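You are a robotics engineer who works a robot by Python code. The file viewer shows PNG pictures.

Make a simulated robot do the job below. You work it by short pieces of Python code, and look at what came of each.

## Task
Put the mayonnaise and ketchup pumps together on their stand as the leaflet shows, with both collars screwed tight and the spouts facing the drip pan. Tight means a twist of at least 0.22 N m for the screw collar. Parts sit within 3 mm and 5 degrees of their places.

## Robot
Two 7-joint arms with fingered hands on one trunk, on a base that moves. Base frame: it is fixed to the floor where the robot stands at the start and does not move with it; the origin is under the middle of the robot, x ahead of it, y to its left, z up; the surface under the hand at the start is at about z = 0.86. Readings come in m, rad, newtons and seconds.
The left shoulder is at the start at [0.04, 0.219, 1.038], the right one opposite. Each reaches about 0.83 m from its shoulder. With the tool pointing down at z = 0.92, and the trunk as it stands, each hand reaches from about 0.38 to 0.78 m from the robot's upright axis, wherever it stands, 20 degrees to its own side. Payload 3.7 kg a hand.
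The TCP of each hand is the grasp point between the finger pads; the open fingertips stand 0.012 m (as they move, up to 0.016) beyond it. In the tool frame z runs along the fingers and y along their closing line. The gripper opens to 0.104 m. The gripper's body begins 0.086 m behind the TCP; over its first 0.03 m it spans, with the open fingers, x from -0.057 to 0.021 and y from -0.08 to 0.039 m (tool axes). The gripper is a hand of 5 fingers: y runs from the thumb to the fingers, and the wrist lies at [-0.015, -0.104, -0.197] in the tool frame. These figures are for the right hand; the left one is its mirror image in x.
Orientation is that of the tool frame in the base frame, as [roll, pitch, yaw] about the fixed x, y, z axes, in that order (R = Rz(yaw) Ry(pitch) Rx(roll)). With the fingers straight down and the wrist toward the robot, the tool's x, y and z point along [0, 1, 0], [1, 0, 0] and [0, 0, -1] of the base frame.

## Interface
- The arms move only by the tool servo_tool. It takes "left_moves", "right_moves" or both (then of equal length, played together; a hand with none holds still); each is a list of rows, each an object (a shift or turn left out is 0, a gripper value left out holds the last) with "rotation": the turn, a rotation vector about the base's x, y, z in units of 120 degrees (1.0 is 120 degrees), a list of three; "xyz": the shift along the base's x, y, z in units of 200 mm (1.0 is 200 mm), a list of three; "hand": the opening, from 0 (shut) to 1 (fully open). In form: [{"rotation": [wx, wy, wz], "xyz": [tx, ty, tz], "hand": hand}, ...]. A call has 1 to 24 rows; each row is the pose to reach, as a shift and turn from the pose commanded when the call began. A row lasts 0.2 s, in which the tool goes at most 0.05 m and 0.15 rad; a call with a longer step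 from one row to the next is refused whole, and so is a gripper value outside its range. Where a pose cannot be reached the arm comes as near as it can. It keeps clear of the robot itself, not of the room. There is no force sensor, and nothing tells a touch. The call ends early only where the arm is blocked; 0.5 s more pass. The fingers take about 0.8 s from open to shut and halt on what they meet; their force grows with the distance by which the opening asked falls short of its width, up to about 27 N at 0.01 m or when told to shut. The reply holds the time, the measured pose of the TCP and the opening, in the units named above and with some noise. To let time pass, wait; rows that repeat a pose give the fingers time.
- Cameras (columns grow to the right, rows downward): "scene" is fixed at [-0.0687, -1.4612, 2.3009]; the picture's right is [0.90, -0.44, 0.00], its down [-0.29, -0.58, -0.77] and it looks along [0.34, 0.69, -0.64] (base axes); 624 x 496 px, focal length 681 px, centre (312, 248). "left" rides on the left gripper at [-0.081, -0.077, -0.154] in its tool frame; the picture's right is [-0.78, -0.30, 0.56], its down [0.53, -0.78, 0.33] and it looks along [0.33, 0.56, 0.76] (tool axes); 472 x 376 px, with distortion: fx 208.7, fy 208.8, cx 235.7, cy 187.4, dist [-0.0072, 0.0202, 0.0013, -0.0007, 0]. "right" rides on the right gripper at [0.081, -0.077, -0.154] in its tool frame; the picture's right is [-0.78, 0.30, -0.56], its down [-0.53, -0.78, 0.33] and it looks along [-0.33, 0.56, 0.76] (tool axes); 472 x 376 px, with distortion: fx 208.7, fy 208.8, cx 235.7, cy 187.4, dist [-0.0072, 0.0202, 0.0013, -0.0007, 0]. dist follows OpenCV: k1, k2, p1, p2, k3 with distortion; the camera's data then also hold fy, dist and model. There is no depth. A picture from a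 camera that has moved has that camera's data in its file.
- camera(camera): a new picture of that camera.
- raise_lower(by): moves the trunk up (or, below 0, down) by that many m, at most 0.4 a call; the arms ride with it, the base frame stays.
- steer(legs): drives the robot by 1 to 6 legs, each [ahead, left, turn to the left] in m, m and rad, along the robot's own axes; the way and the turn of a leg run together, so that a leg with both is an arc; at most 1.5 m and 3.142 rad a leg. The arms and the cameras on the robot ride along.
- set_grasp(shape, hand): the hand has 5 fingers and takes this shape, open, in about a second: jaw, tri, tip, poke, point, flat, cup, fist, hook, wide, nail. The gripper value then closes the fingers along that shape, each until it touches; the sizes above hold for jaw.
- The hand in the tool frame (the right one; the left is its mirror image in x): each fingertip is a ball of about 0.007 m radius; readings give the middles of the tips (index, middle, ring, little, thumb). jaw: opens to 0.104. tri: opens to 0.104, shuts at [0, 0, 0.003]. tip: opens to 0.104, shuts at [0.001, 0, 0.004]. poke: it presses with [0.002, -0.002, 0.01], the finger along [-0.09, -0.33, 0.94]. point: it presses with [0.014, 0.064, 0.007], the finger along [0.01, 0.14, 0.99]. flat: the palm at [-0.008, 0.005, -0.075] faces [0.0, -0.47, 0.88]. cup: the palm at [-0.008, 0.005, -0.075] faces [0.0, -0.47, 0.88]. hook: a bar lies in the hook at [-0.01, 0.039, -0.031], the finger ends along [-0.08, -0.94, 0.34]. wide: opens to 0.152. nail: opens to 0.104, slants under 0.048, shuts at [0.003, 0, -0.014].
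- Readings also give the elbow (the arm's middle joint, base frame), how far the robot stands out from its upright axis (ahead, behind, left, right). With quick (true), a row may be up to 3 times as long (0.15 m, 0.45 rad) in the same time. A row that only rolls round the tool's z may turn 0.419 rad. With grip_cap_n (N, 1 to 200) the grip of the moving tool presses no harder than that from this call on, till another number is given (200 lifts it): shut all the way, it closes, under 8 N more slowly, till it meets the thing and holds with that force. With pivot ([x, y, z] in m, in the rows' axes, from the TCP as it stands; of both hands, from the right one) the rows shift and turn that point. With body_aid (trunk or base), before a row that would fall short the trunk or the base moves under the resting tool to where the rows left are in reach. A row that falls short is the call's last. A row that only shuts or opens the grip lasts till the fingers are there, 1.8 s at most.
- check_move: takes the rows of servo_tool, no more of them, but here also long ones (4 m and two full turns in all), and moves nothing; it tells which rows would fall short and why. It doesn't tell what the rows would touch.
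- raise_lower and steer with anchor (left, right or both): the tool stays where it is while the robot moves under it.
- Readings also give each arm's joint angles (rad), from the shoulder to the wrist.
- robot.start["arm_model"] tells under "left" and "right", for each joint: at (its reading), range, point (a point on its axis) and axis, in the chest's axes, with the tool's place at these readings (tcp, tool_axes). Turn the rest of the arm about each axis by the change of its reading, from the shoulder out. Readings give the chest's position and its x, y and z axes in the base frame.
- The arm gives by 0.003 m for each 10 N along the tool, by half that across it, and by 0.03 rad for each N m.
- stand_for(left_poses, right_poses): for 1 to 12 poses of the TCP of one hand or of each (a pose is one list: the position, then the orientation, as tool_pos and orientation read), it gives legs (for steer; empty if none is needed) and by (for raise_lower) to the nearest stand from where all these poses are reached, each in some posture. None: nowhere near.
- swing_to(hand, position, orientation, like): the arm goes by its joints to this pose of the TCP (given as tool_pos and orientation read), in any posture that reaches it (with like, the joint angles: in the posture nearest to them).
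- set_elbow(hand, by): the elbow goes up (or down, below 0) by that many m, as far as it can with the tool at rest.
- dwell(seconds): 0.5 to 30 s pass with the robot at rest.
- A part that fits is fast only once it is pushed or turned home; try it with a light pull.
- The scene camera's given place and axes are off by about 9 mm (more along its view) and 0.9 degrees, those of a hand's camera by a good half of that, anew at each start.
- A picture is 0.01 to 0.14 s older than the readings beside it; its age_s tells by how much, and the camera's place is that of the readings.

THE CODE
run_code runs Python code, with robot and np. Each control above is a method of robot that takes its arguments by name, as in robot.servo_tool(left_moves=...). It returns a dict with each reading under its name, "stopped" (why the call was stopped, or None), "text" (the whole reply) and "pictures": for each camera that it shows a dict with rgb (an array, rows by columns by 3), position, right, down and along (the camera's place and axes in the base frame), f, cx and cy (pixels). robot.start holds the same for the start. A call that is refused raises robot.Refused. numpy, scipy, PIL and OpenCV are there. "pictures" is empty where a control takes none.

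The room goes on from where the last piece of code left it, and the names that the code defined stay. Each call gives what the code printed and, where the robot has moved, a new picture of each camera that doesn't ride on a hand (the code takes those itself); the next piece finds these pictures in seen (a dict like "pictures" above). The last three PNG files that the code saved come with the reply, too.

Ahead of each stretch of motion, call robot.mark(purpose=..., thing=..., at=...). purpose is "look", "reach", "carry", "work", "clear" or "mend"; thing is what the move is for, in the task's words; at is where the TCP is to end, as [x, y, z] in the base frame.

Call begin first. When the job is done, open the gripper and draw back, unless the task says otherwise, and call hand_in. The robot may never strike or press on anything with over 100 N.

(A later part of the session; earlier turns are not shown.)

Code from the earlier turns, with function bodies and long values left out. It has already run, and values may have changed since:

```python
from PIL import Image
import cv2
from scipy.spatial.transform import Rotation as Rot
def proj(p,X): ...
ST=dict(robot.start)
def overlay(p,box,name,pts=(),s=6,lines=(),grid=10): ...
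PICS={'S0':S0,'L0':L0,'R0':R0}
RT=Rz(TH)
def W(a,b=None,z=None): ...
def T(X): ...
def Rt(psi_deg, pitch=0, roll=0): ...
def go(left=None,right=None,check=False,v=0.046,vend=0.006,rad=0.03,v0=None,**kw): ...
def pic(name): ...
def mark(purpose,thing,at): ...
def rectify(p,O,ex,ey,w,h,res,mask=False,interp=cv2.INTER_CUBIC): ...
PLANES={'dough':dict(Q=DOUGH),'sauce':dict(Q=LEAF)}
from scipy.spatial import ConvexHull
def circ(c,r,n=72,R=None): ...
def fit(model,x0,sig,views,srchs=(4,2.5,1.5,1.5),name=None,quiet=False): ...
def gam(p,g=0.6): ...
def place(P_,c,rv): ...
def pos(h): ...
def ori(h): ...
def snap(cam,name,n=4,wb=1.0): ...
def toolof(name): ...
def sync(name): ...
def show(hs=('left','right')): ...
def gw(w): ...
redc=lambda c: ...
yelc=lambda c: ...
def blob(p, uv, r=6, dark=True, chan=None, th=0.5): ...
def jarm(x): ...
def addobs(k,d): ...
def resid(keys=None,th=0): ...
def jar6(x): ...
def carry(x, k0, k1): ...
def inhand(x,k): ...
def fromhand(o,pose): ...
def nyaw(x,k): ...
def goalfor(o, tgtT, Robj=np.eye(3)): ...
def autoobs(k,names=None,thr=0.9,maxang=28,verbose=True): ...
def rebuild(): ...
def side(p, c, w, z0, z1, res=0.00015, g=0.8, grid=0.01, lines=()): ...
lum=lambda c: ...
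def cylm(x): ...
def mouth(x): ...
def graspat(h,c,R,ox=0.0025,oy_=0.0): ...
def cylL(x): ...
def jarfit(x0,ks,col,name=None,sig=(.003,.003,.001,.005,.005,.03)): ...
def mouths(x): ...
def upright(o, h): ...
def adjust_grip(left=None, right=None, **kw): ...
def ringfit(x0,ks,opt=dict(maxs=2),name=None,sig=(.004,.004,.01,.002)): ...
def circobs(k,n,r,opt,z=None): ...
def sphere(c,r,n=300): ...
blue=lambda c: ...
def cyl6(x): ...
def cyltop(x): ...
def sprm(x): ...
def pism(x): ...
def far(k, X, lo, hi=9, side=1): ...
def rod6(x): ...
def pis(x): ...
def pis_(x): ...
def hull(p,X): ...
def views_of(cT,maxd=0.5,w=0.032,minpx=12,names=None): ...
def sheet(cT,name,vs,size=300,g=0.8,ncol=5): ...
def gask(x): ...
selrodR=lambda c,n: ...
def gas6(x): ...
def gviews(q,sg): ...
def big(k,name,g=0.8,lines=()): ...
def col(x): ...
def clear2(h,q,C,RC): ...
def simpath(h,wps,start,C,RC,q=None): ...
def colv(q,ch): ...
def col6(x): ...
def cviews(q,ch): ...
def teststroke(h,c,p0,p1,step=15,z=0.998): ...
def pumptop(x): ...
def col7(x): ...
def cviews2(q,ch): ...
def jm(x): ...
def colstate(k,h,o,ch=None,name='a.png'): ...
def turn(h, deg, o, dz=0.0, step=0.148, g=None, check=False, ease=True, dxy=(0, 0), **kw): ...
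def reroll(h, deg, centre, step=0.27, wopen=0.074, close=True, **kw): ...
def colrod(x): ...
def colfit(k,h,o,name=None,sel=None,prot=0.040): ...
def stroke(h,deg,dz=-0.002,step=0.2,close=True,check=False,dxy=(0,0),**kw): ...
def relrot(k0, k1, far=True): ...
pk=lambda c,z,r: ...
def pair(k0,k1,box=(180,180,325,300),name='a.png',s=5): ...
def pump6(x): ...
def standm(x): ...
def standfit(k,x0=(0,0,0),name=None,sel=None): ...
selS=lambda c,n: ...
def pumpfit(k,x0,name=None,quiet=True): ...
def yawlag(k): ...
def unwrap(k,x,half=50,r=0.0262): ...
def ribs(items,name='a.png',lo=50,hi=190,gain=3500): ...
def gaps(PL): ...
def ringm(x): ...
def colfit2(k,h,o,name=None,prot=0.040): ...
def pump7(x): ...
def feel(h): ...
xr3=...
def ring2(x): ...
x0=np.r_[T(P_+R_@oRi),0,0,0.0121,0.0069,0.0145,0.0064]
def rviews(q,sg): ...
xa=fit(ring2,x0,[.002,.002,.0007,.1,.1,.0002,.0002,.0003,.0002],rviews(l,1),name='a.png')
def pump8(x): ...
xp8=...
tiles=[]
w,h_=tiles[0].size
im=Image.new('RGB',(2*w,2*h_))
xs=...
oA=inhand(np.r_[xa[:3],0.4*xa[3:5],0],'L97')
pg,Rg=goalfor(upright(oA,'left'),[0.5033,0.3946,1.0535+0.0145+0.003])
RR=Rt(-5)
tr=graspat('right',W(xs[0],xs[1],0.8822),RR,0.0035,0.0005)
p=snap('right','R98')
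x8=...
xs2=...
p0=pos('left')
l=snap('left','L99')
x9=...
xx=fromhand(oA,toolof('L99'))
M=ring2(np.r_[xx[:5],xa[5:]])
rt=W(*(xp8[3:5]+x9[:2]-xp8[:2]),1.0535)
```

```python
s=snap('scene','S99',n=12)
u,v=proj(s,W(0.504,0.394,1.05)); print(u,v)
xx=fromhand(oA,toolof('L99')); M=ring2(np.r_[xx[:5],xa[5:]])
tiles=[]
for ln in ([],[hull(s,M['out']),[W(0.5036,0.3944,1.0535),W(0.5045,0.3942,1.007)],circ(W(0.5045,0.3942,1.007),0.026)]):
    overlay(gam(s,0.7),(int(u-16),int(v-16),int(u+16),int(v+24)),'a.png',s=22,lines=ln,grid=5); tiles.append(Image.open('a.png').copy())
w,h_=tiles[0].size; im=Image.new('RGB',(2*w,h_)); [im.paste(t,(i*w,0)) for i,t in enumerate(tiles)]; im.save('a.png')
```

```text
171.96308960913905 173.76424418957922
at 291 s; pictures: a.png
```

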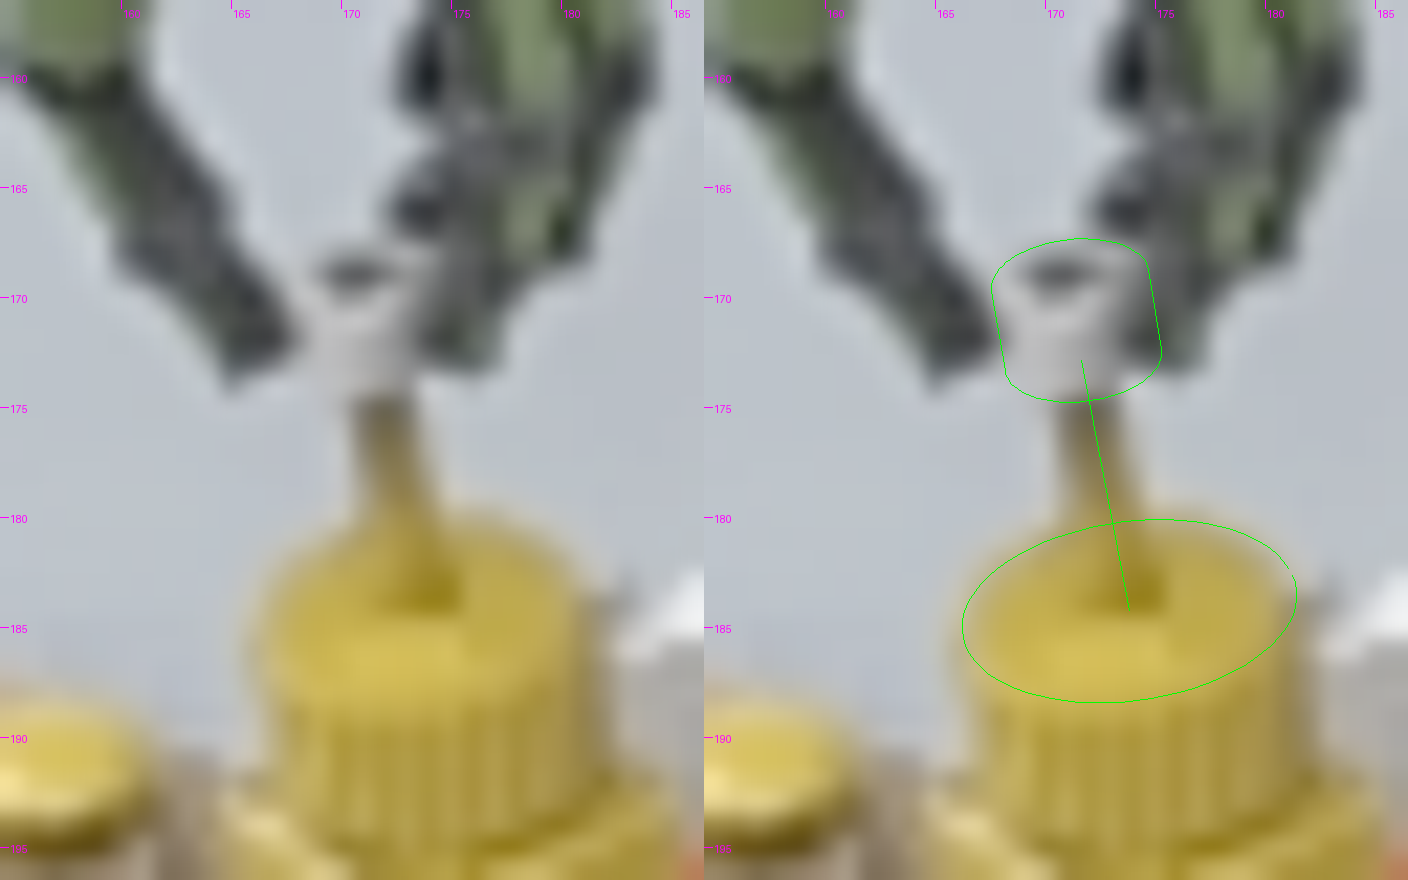

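```python
p0=pos('left'); go(left=[(p0+RT@[-0.0004,0,-0.005],None)],v=0.002,vend=0.002,v0=0.002); show(['left'])
l=snap('left','L100')
x9=fit(pump8,xp8,[.003,.003,.0005,.003,.003,.0005],[(l,'top',dict(maxs=3,minG=4,chan=yelc,pol=1,hm=False,sel=lambda c,n:n[0]<0.1 and (c[1]<222 or c[1]>256))),(l,'top',dict(maxs=2,minG=2,chan=lum,pol=1,hm=False,sel=lambda c,n:n[0]>0.6))])
xx=fromhand(oA,toolof('L100')); print('ring top',xx,'rod top',xp8[3:5]+x9[:2]-xp8[:2])
M=ring2(np.r_[xx[:5],xa[5:]]); rt=W(*(xp8[3:5]+x9[:2]-xp8[:2]),1.0535)
overlay(gam(l,0.8),(205,200,275,260),'a.png',s=14,lines=[M['top'],circ(rt,0.0055),circ(W(x9[:3]),0.0065)],grid=5)
```

```text
left T [0.5012 0.3929 1.0618] psi -34.94 tilt [ 0.44 -1.63] read-cmd [ 1.8  1.3 -0.8] [ 7. -2. -0.] w 0.0158 elb [0.277 0.725 1.302] q [ 1.86  0.68 -1.85  1.92  1.34 -0.85  0.71]
t 292.2 base [0.0098 0.303 ] hd 3.1 chest z 1.232
L100 cam-cmd [ 0.8 -0.   0. ] [ 7. -1.  1.] read-cmd [ 1.8  1.3 -0.8] [ 7. -2. -0.]
fit [0.5048 0.3947 1.0067 0.503  0.3947 1.0535] 
 +- [0.0002 0.0001 0.0004 0.003  0.003  0.0005]
   [('L100', 'top', 37, 0.13), ('L100', 'top', 45, 0.09)]
ring top [ 0.5041  0.3958  1.0628  0.0044 -0.001   0.0004] rod top [0.5039 0.3949]
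at 292 s; pictures: scene, a.png
```

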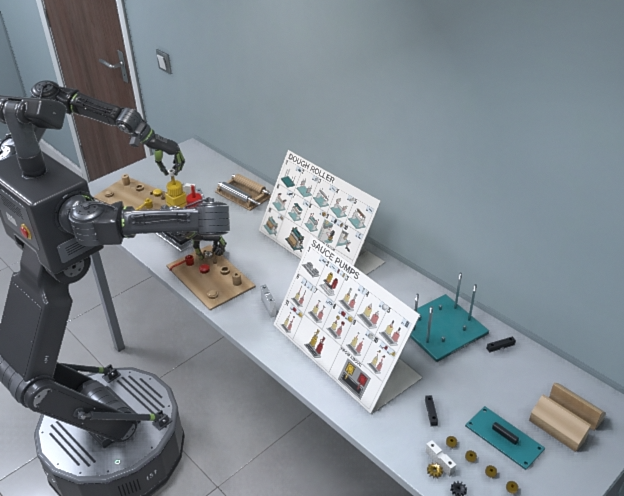

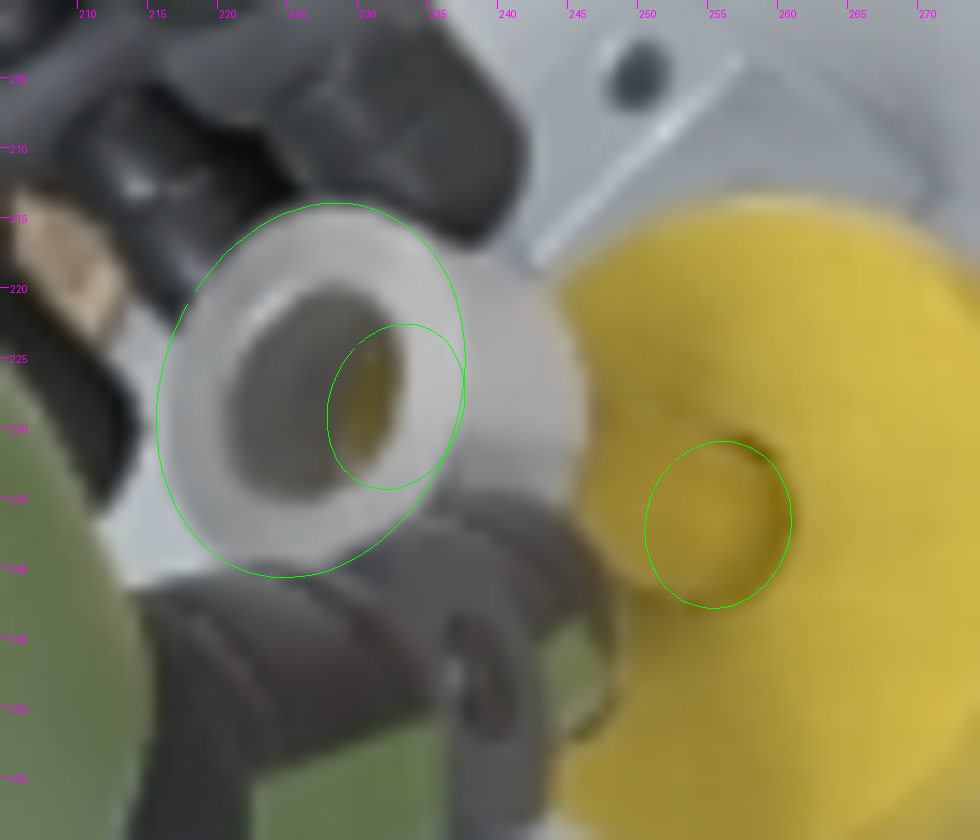

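```python
p0=pos('left'); go(left=[(p0+RT@[0.0002,-0.0007,-0.010],None),(p0+RT@[0.0002,-0.0007,-0.0395],None)],v=0.009,vend=0.003,v0=0.003,rad=0.002); show(['left'])
l=snap('left','L101')
xx=fromhand(oA,toolof('L101')); print('ring top',xx)
M=ring2(np.r_[xx[:5],xa[5:]])
overlay(gam(l,0.8),(190,190,285,270),'a.png',s=11,lines=[hull(l,M['out']),circ(W(x9[:3]),0.026)],grid=5)
```

```text
left T [0.5002 0.3916 1.0223] psi -34.99 tilt [ 0.32 -1.69] read-cmd [ 0.6  0.7 -0.8] [ 6. -0. -1.] w 0.0156 elb [0.285 0.722 1.278] q [ 1.78  0.68 -1.88  1.92  1.22 -0.8   0.77]
t 293.5 base [0.0098 0.303 ] hd 3.1 chest z 1.232
L101 cam-cmd [ 0.5 -1.5 -0.3] [6. 1. 1.] read-cmd [ 0.6  0.7 -0.8] [ 6. -0. -1.]
ring top [0.5038 0.3944 1.0231 0.0038 0.0002 0.0001]
at 294 s; pictures: scene, a.png
```

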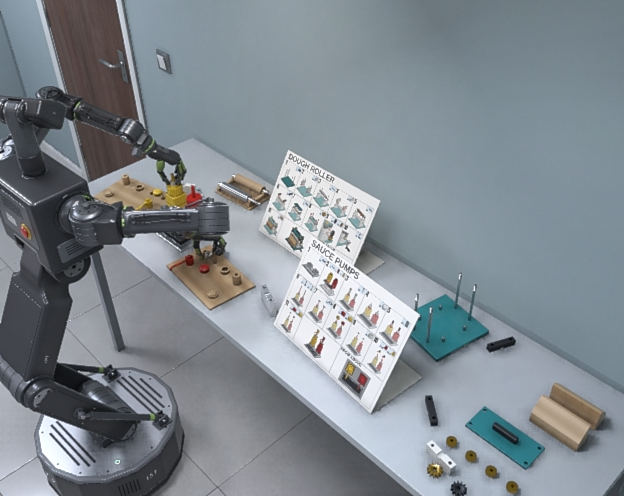

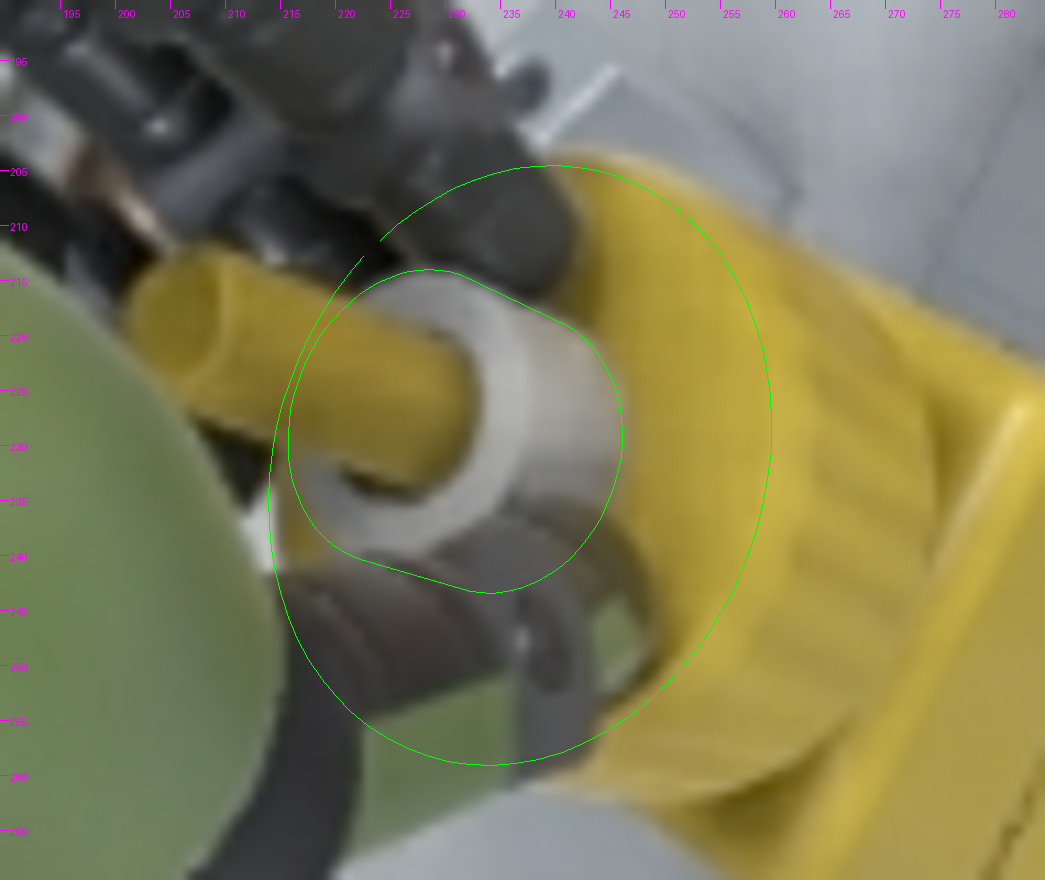

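```python
mark('clear','white ring of the mayonnaise pump',pos('left')+[0,0,0.07])
RR=ori('right')
adjust_grip(left=(np.array([0,0,-0.002]),0,gw(0.042)),right=(-0.0005*RR[:,0]-0.001*RR[:,1],gw(0.031),0),grip_cap_n=8); show()
l=snap('left','L102'); p=snap('right','R102')
xs3=fit(ringm,xs2,[.003,.003,.0003,.002,.002,.0002,.0002,.0003],[(p,'top',dict(maxs=2.5,minG=4,chan=lum,pol=1,hm=False,sel=lambda c,n:c[1]<236)),(p,'hole',dict(maxs=2,minG=5,chan=lum,pol=-1,hm=False))]); print(inhand(np.r_[xs3[:3],0,0,0],'R102')[0])
overlay(gam(l,0.8),(190,190,285,270),'a.png',s=7,grid=5)
vy=views_of((0.44,0.5263,0.885),0.36,w=0.06); vr=views_of((0.355,0.1546,0.885),0.36,w=0.06)
print([(v[0],round(v[4],2),int(v[5])) for v in vy]); print([(v[0],round(v[4],2),int(v[5])) for v in vr])
sheet(None,'b.png',[v for v in vy if v[0] in('L81','L41','L35','L70','L29','R91','L25','L65')],size=380,ncol=4)
sheet(None,'c.png',[v for v in vr if v[0] in('R97','R45','R37','R85','R95','R27','R31','L37','R46')],size=380,ncol=4)
```

```text
left T [0.4998 0.3912 1.0209] psi -34.99 tilt [ 0.32 -1.69] read-cmd [ 0.2  0.3 -0.2] [ 6. -0. -1.] w 0.042 elb [0.284 0.721 1.283] q [ 1.78  0.68 -1.89  1.92  1.22 -0.79  0.78]
right T [0.4438 0.1423 0.8818] psi -4.65 tilt [0.15 0.05] read-cmd [ 1.   0.9 -0.4] [ 1. -3.  6.] w 0.0201 elb [ 0.306 -0.114  1.229] q [ 1.6   0.8  -2.21  2.19 -2.65  1.2  -1.22]
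t 295.2 base [0.0098 0.303 ] hd 3.1 chest z 1.2328
L102 cam-cmd [ 1.2 -0.  -0.9] [ 6. -1.  1.] read-cmd [ 0.2  0.3 -0.2] [ 6. -0. -1.]
R102 cam-cmd [1.8 2.7 1. ] [ 2. -3.  3.] read-cmd [ 1.   0.9 -0.4] [ 1. -3.  6.]
fit [ 0.4468  0.1374  0.8829 -0.0001 -0.0001  0.0124  0.0068  0.014 ] 
 +- [0.0002 0.0002 0.0003 0.002  0.002  0.0001 0.0001 0.0003]
   [('R102', 'top', 59, 0.14), ('R102', 'hole', 41, 0.34)]
[-0.0049  0.0035 -0.0005]
[('L13', np.float64(0.34), 49), ('L19', np.float64(0.35), 51), ('L20', np.float64(0.35), 51), ('L21', np.float64(0.27), 44), ('L22', np.float64(0.27), 44), ('L23', np.float64(0.25), 36), ('L24', np.float64(0.25), 36), ('L25', np.float64(0.25), 39), ('L28', np.float64(0.28), 43), ('L29', np.float64(0.26), 38), ('L30', np.float64(0.26), 39), ('L34', np.float64(0.26), 50), ('L35', np.float64(0.26), 50), ('L36', np.float64(0.26), 50), ('L41', np.float64(0.29), 34), ('L42', np.float64(0.28), 32), ('L44', np.float64(0.28), 32), ('L70', np.float64(0.27), 77), ('L75', np.float64(0.27), 77), ('L78', np.float64(0.26), 81), ('L81', np.float64(0.21), 52), ('L82', np.float64(0.2), 49), ('L96', np.float64(0.2), 49)]
[('R25', np.float64(0.19), 88), ('R26', np.float64(0.16), 87), ('R27', np.float64(0.16), 87), ('R28', np.float64(0.17), 88), ('R31', np.float64(0.17), 84), ('R33', np.float64(0.18), 84), ('R37', np.float64(0.22), 74), ('R40', np.float64(0.22), 74), ('R97', np.float64(0.2), 67)]
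at 295 s; pictures: scene, a.png, b.png, c.png
```

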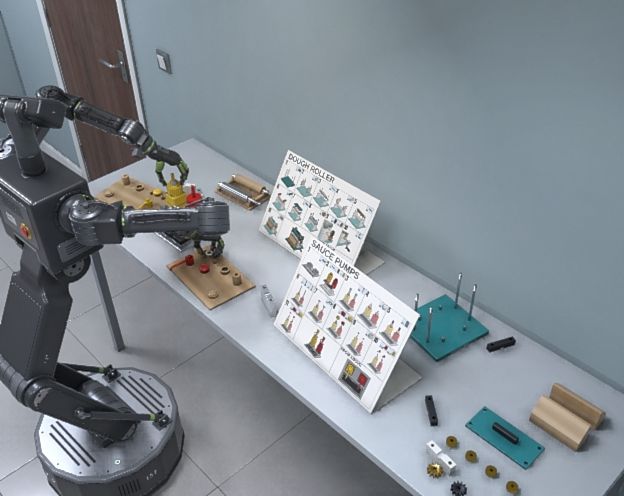

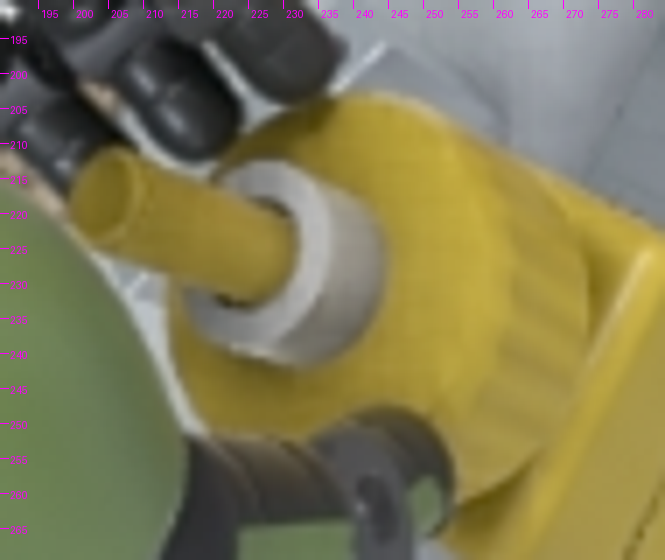

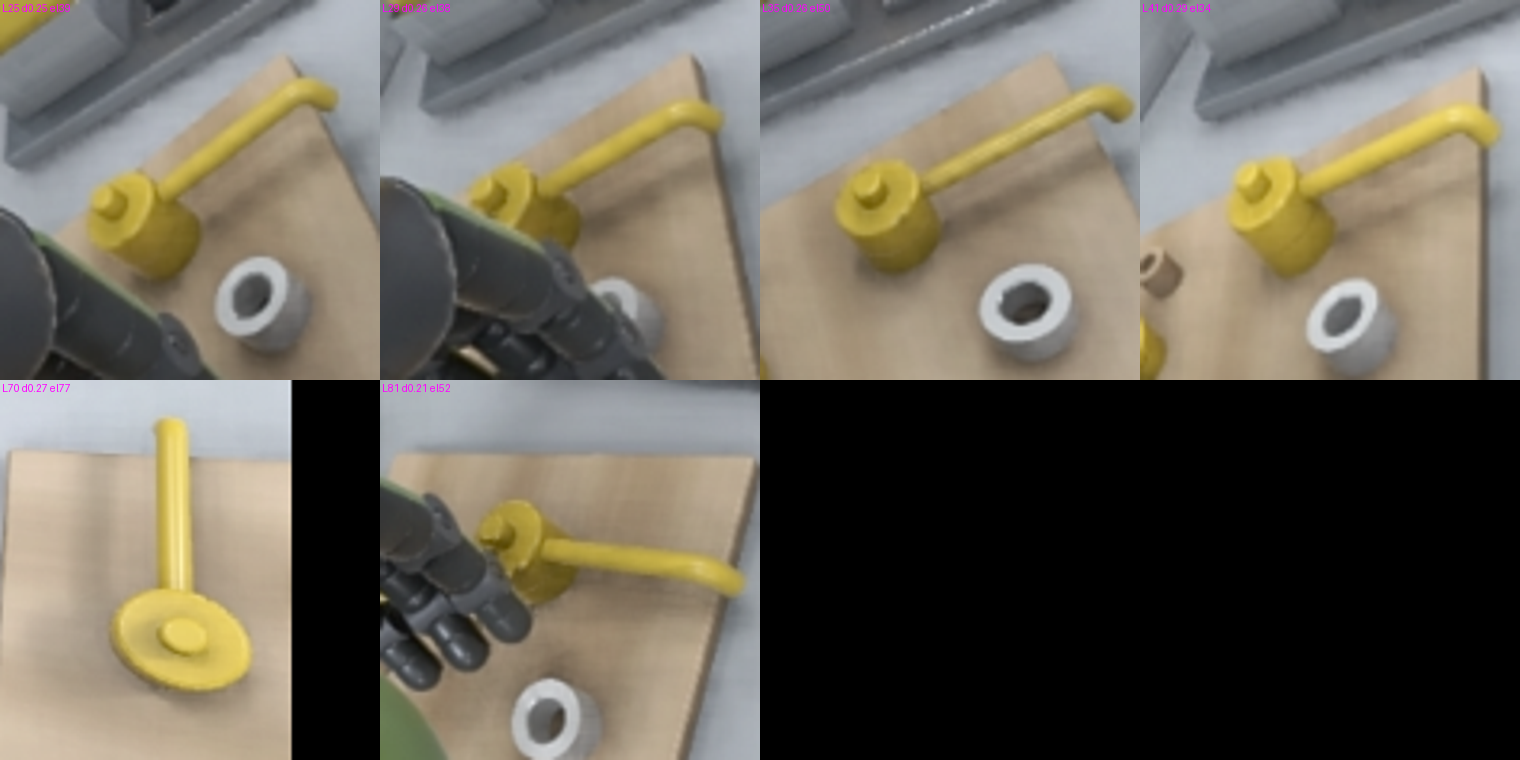

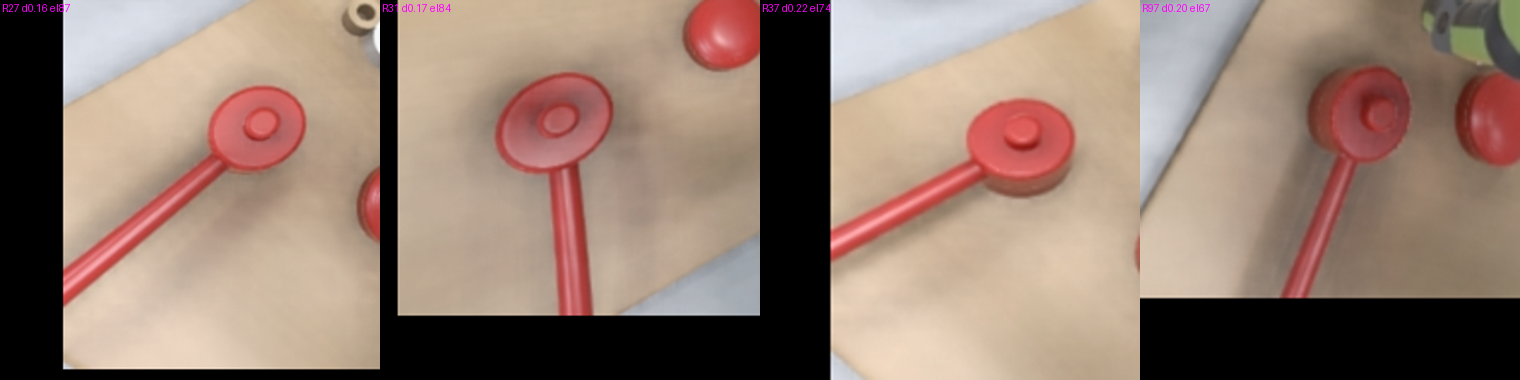

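```python
print(np.array(ST['right_fingertips']).reshape(-1,3))
overlay(gam(pic('R102'),0.8),(190,185,285,275),'a.png',s=8,grid=5)
print(PLANES['sauce'].keys()); Q=np.array(PLANES['sauce']['Q']); print([np.round(T(q),3) for q in Q])
for k in PICS:
    q=pic(k); c=Q.mean(0); d=c-q['position']; uv=proj(q,Q)
    if PICS[k]['cam']!='scene' and d@q['along']>0.1 and np.linalg.norm(d)<0.6 and T(q['position'])[0]<0.42: print(k,round(np.linalg.norm(d),2),np.round(uv).tolist())
```

```text
[[ 0.0062  0.0169  0.0038]
 [-0.0107  0.0184  0.004 ]
 [-0.0272  0.0133 -0.0003]
 [-0.0422  0.016  -0.0119]
 [ 0.0008 -0.0137  0.0026]]
dict_keys(['Q'])
[array([ 0.388, -0.241,  0.866]), array([ 0.353, -0.664,  0.865]), array([ 0.501, -0.676,  1.121]), array([ 0.535, -0.253,  1.121])]
R0 0.56 [[244.0, 279.0], [359.0, 300.0], [458.0, 239.0], [354.0, 170.0]]
R1 0.32 [[-73.0, 216.0], [237.0, 322.0], [326.0, 189.0], [83.0, -10.0]]
L7 0.38 [[337.0, 270.0], [1722.0, 367.0], [148641.0, -56191.0], [279.0, 140.0]]
R18 0.55 [[268.0, 318.0], [401.0, 400.0], [586.0, 365.0], [439.0, 217.0]]
R19 0.54 [[285.0, 323.0], [425.0, 412.0], [655.0, 385.0], [488.0, 213.0]]
R20 0.55 [[284.0, 323.0], [424.0, 411.0], [651.0, 384.0], [485.0, 212.0]]
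R37 0.58 [[335.0, 415.0], [607.0, 763.0], [2211.0, 1610.0], [813.0, 388.0]]
R40 0.58 [[335.0, 414.0], [607.0, 763.0], [2214.0, 1610.0], [813.0, 388.0]]
R45 0.55 [[344.0, 268.0], [480.0, 377.0], [817.0, 343.0], [643.0, 106.0]]
R46 0.55 [[351.0, 268.0], [489.0, 378.0], [854.0, 346.0], [683.0, 95.0]]
R48 0.55 [[351.0, 268.0], [489.0, 378.0], [854.0, 346.0], [683.0, 95.0]]
at 295 s; pictures: a.png
```

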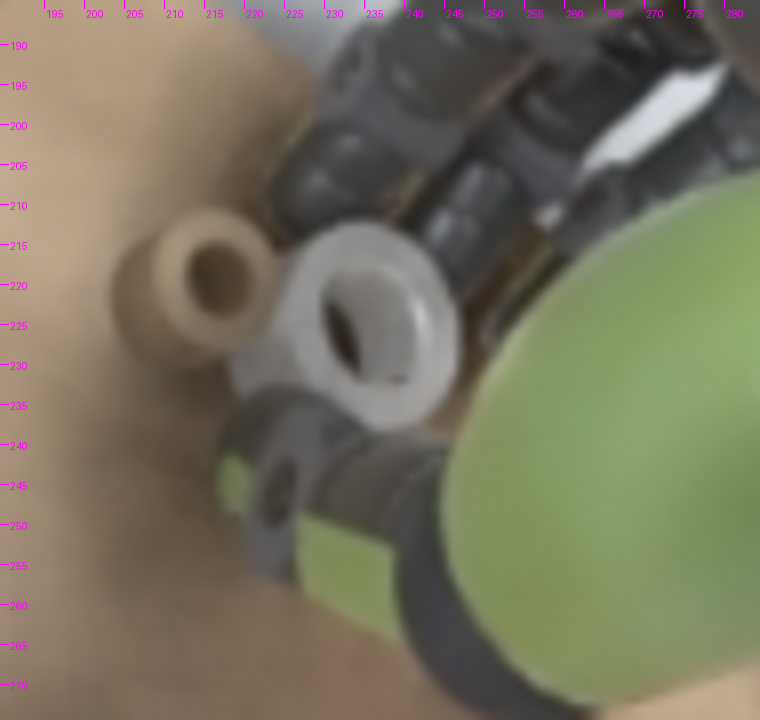

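```python
ex=(Q[2]-Q[3])/np.linalg.norm(Q[2]-Q[3]); ey=(Q[0]-Q[3])/np.linalg.norm(Q[0]-Q[3]); Wd=np.linalg.norm(Q[2]-Q[3]); Hd=np.linalg.norm(Q[0]-Q[3])
for k in ('R1','L2','L3','L4','L5','L6','L1'):
    q=pic(k); print(k,np.round(T(q['position']),2),np.round(proj(q,Q)).tolist())
Image.fromarray(rectify(pic('S48'),Q[3],ex,ey,Wd,Hd,0.0003)).save('a.png')
Image.fromarray(rectify(pic('R1'),Q[3],ex,ey,Wd,Hd,0.0003)).save('b.png')
```

```text
R1 [ 0.21 -0.39  1.2 ] [[-73.0, 216.0], [237.0, 322.0], [326.0, 189.0], [83.0, -10.0]]
L2 [0.49 0.01 1.03] [[-17280473369.0, 1473893897.0], [-11762.0, 5005.0], [-442.0, 864.0], [-103.0, 777.0]]
L3 [0.49 0.01 1.03] [[-13237179499.0, 1123179546.0], [-11765.0, 4998.0], [-441.0, 863.0], [-101.0, 773.0]]
L4 [0.36 0.24 1.07] [[241255541.0, -109591233.0], [-42019.0, 21783.0], [-1730.0, 2102.0], [-8669.0, 12701.0]]
L5 [0.36 0.24 1.04] [[-15781608055.0, 7910208628.0], [-22359.0, 12533.0], [-1301.0, 1777.0], [-3865.0, 6505.0]]
L6 [0.36 0.23 1.15] [[43969.0, -15994.0], [-1730376.0, 810771.0], [-8944.0, 8475.0], [-3200788.0, 3837268.0]]
L1 [0.49 0.01 1.1 ] [[71137.0, -1577.0], [-178973.0, 64148.0], [-1575.0, 1808.0], [-4018.0, 5498.0]]
at 295 s; pictures: a.png, b.png
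```

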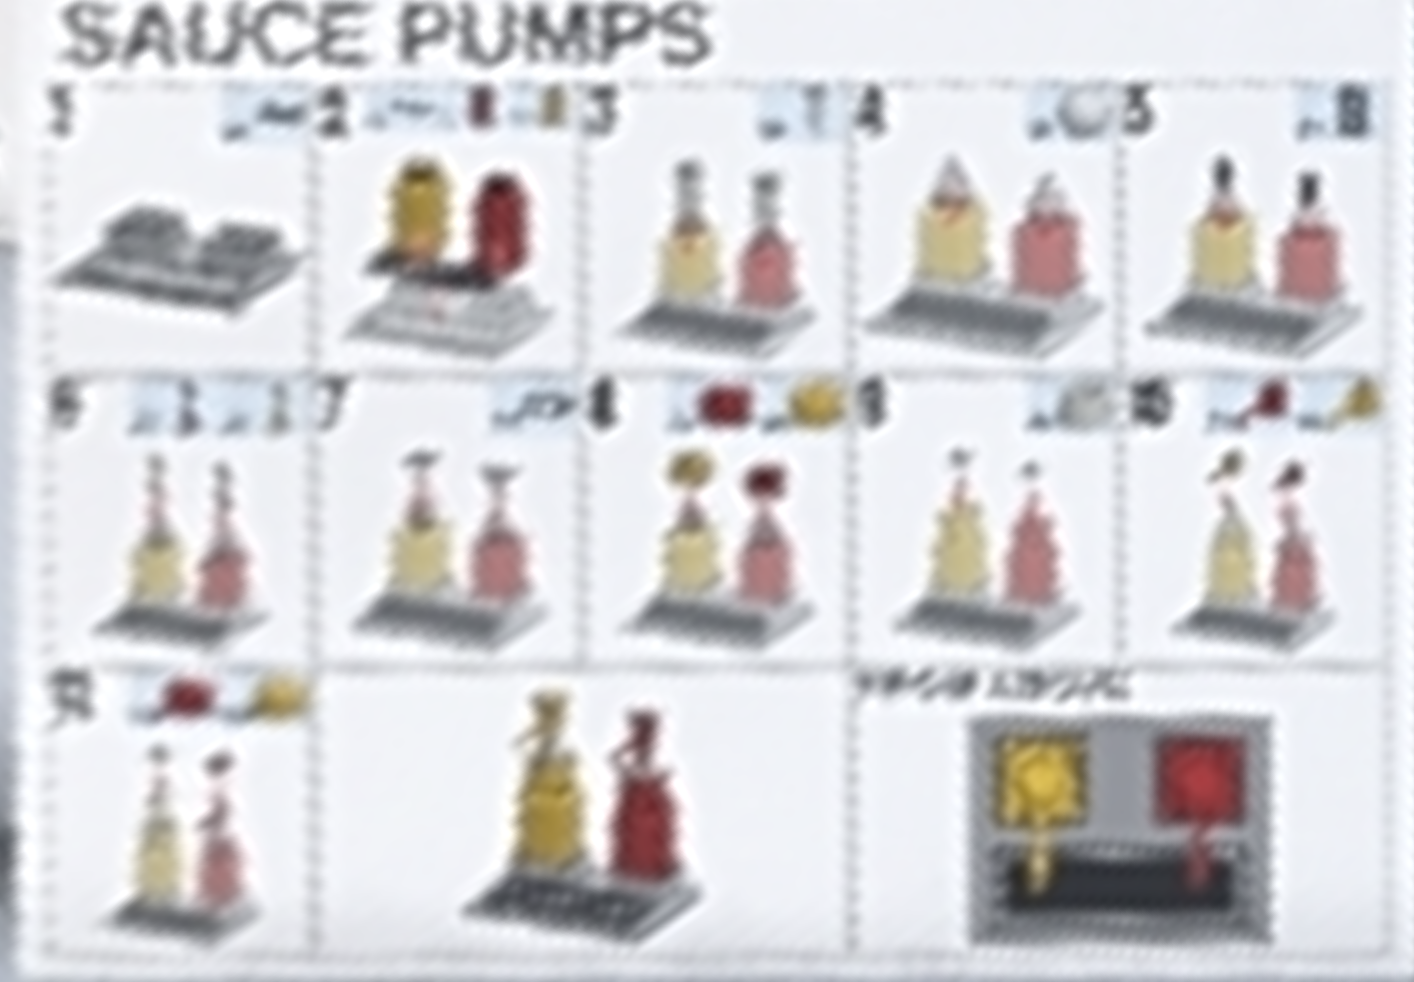

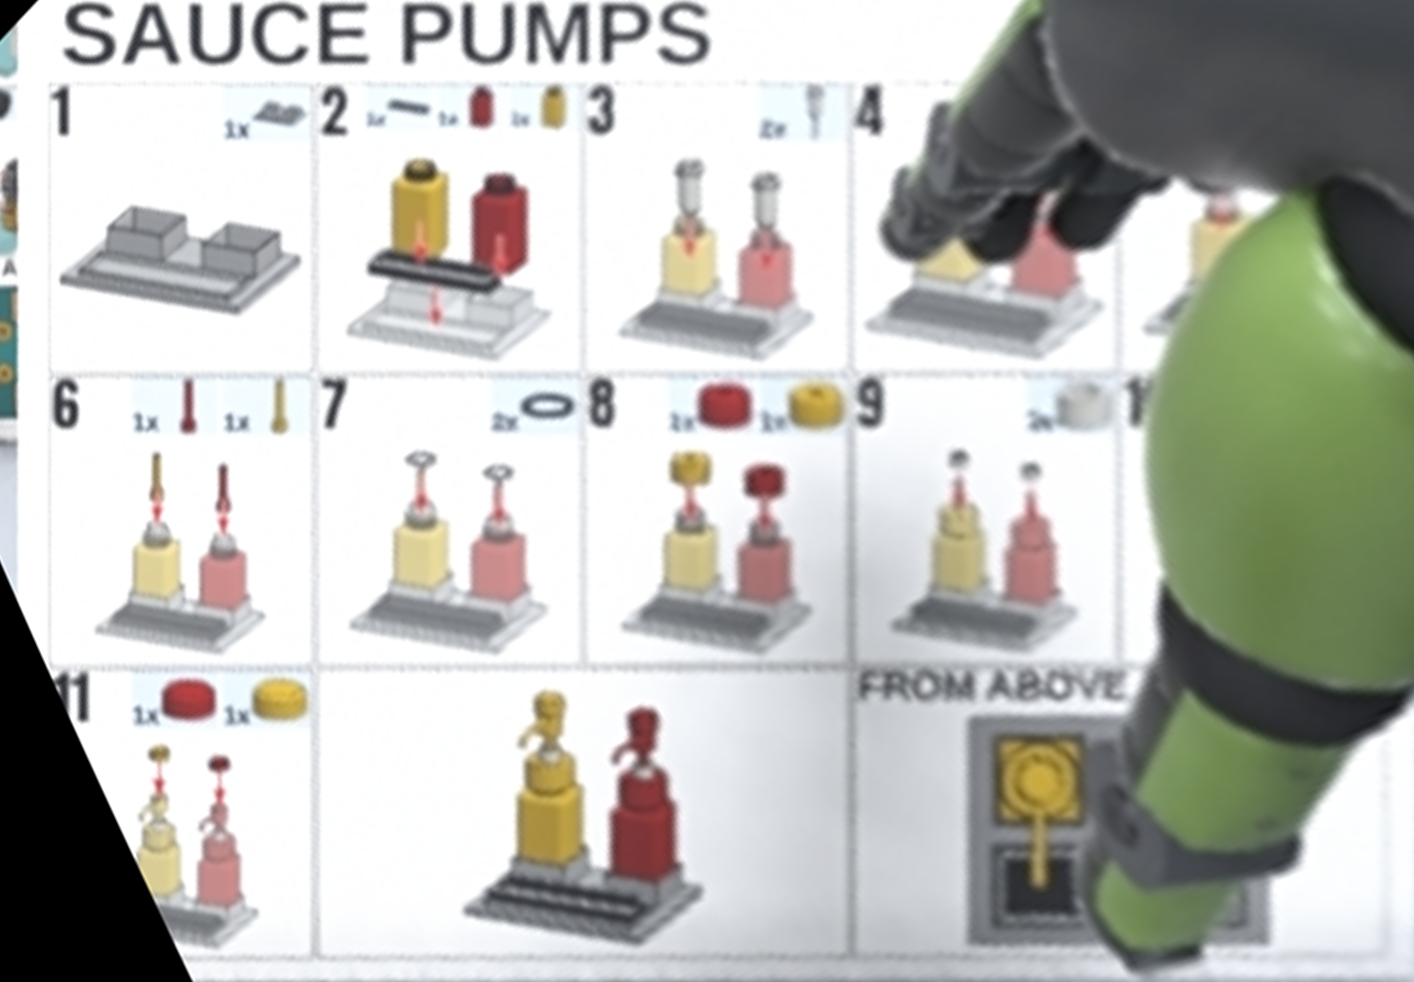

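```python
def spoutm(x):
    # hub-top centre a,b,z ; rotvec(3) (yaw 0: tube along -a) ; hub r, hub h, stub r, stub h, tube r, tube depth below top, tube slope
    f=lambda P_:place(P_,W(x[:3]),x[3:6])
    Rx_=Rot.from_euler('y',np.pi/2).as_matrix()
    tube=np.r_[circ([-0.013,0,-x[11]],x[10],24,Rx_),circ([-0.062,0,-x[11]-x[12]*0.049],x[10],24,Rx_)]
    return {'hub':f(np.r_[circ([0,0,0],x[6]-0.0005),circ([0,0,-0.0007],x[6]),circ([0,0,-x[7]],x[6])]),'top':f(circ([0,0,0],x[6]-0.0003)),'stub':f(np.r_[circ([0,0,0],x[8]),circ([0,0,x[9]],x[8])]),'stop':f(circ([0,0,x[9]],x[8]-0.0003)),'tube':f(tube)}
def spviews(q,x,ch,hm=True,stub=True):
    M=spoutm(x); tu=proj(q,M['tube']); a,b=tu[:24].mean(0),tu[24:].mean(0); d=(b-a)/np.linalg.norm(b-a); L=np.linalg.norm(b-a); rp=np.linalg.norm(tu[:24]-a,axis=1).max()
    hubp=proj(q,M['hub']); H=hubp[ConvexHull(hubp).vertices].astype(np.float32); sp=proj(q,M['stub']); Hs=sp[ConvexHull(sp).vertices].astype(np.float32)
    inn=lambda H_,c:cv2.pointPolygonTest(H_,(float(c[0]),float(c[1])),True)
    offt=lambda c:abs((c-a)@[d[1],-d[0]])>rp+2 or (c-a)@d<-3
    V=[(q,'hub',dict(maxs=3,minG=4,chan=ch,pol=1,hm=hm,sel=lambda c,n:offt(c) and inn(Hs,c)<-2)),
       (q,'tube',dict(maxs=3,minG=4,chan=ch,pol=1,hm=hm,sel=lambda c,n:abs(n@d)<0.2 and inn(H,c)<-2))]
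    if stub: V+=[(q,'stub',dict(maxs=2,minG=4,chan=ch,pol=1,hm=hm,sel=lambda c,n:inn(H,c)<-1)),(q,'stop',dict(maxs=1.5,minG=2.5,hm=hm,sel=lambda c,n:inn(H,c)>1,w=0.5))]
    return V
x=np.r_[0.4635,0.5263,0.895,0,0,0,0.0128,0.027,0.0045,0.007,0.004,0.005,0.0]
sig=[.003,.003,.003,.002,.002,.1,.001,.002,.001,.002,.001,.003,.05]
for it in range(2):
    V=[]
    for k in ('L25','L35','L41','L70','L81','R91','L65','L23'): V+=spviews(pic(k),x,yelc)
    x=fit(spoutm,x,sig,V,srchs=(3,2,1.5),name='a.png',quiet=it==0)
SPY=x.copy()
x=np.r_[0.3775,0.1546,SPY[2:5],0,SPY[6:]]
for it in range(2):
    V=[]
    for k in ('R27','R31','R37','R45','R97','R85','L37','R95'): V+=spviews(pic(k),x,redc)
    x=fit(spoutm,x,sig,V,srchs=(4,3,2,1.5),name='b.png',quiet=it==0)
SPR=x.copy()
```

```text
fit [ 0.4628  0.5266  0.8951  0.0009 -0.0009  0.1376  0.0138  0.0249  0.0048  0.0073  0.0032  0.0052 -0.0632] 
 +- [0.0001 0.0001 0.0002 0.0019 0.0019 0.0032 0.     0.0003 0.0001 0.0003 0.0001 0.0003 0.0068]
   [('L25', 'hub', 64, 0.19), ('L25', 'tube', 72, 0.26), ('L25', 'stub', 3, 0.12), ('L25', 'stop', 11, 0.21), ('L35', 'hub', 71, 0.44), ('L35', 'tube', 80, 0.76), ('L35', 'stub', 0, None), ('L35', 'stop', 22, 0.92), ('L41', 'hub', 63, 0.39), ('L41', 'tube', 68, 0.59), ('L41', 'stub', 7, 0.21), ('L41', 'stop', 9, 0.59), ('L70', 'hub', 81, 0.79), ('L70', 'tube', 3, 0.9), ('L70', 'stub', 0, None), ('L70', 'stop', 41, 0.81), ('L81', 'hub', 52, 0.66), ('L81', 'tube', 0, None), ('L81', 'stub', 0, None), ('L81', 'stop', 16, 0.79), ('R91', 'hub', 74, 0.91), ('R91', 'tube', 9, 1.05), ('R91', 'stub', 0, None), ('R91', 'stop', 15, 0.68), ('L65', 'hub', 117, 0.14), ('L65', 'tube', 20, 1.15), ('L65', 'stub', 0, None), ('L65', 'stop', 45, 0.21), ('L23', 'hub', 45, 0.15), ('L23', 'tube', 75, 0.1), ('L23', 'stub', 7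, 0.08), ('L23', 'stop', 11, 0.35)]
fit [ 0.378   0.154   0.8967  0.0025 -0.002  -0.0798  0.0135  0.0254  0.0047  0.0066  0.0034  0.0068 -0.0231] 
 +- [0.     0.     0.0001 0.0018 0.0018 0.0009 0.     0.0002 0.0001 0.0003 0.     0.0002 0.0083]
   [('R27', 'hub', 110, 0.83), ('R27', 'tube', 212, 0.1), ('R27', 'stub', 0, None), ('R27', 'stop', 52, 0.56), ('R31', 'hub', 76, 1.04), ('R31', 'tube', 150, 0.25), ('R31', 'stub', 0, None), ('R31', 'stop', 49, 0.92), ('R37', 'hub', 108, 0.13), ('R37', 'tube', 123, 0.06), ('R37', 'stub', 0, None), ('R37', 'stop', 38, 0.49), ('R45', 'hub', 136, 0.14), ('R45', 'tube', 82, 0.27), ('R45', 'stub', 0, None), ('R45', 'stop', 28, 0.28), ('R97', 'hub', 114, 0.23), ('R97', 'tube', 114, 0.53), ('R97', 'stub', 0, None), ('R97', 'stop', 38, 0.52), ('R85', 'hub', 51, 0.91), ('R85', 'tube', 32, 1.31), ('R85', 'stub', 0, None), ('R85', 'stop', 23, 0.48), ('L37', 'hub', 75, 0.25), ('L37', 'tube', 69, 0.3), ('L37', 'stub', 0, None), ('L37', 'stop', 19, 0.31), ('R95', 'hub', 15, 1.37), ('R95', 'tube', 0, None), ('R95', 'stub', 0, None), ('R95', 'stop', 14, 0.6)]
at 295 s; pictures: a.png, b.png
```

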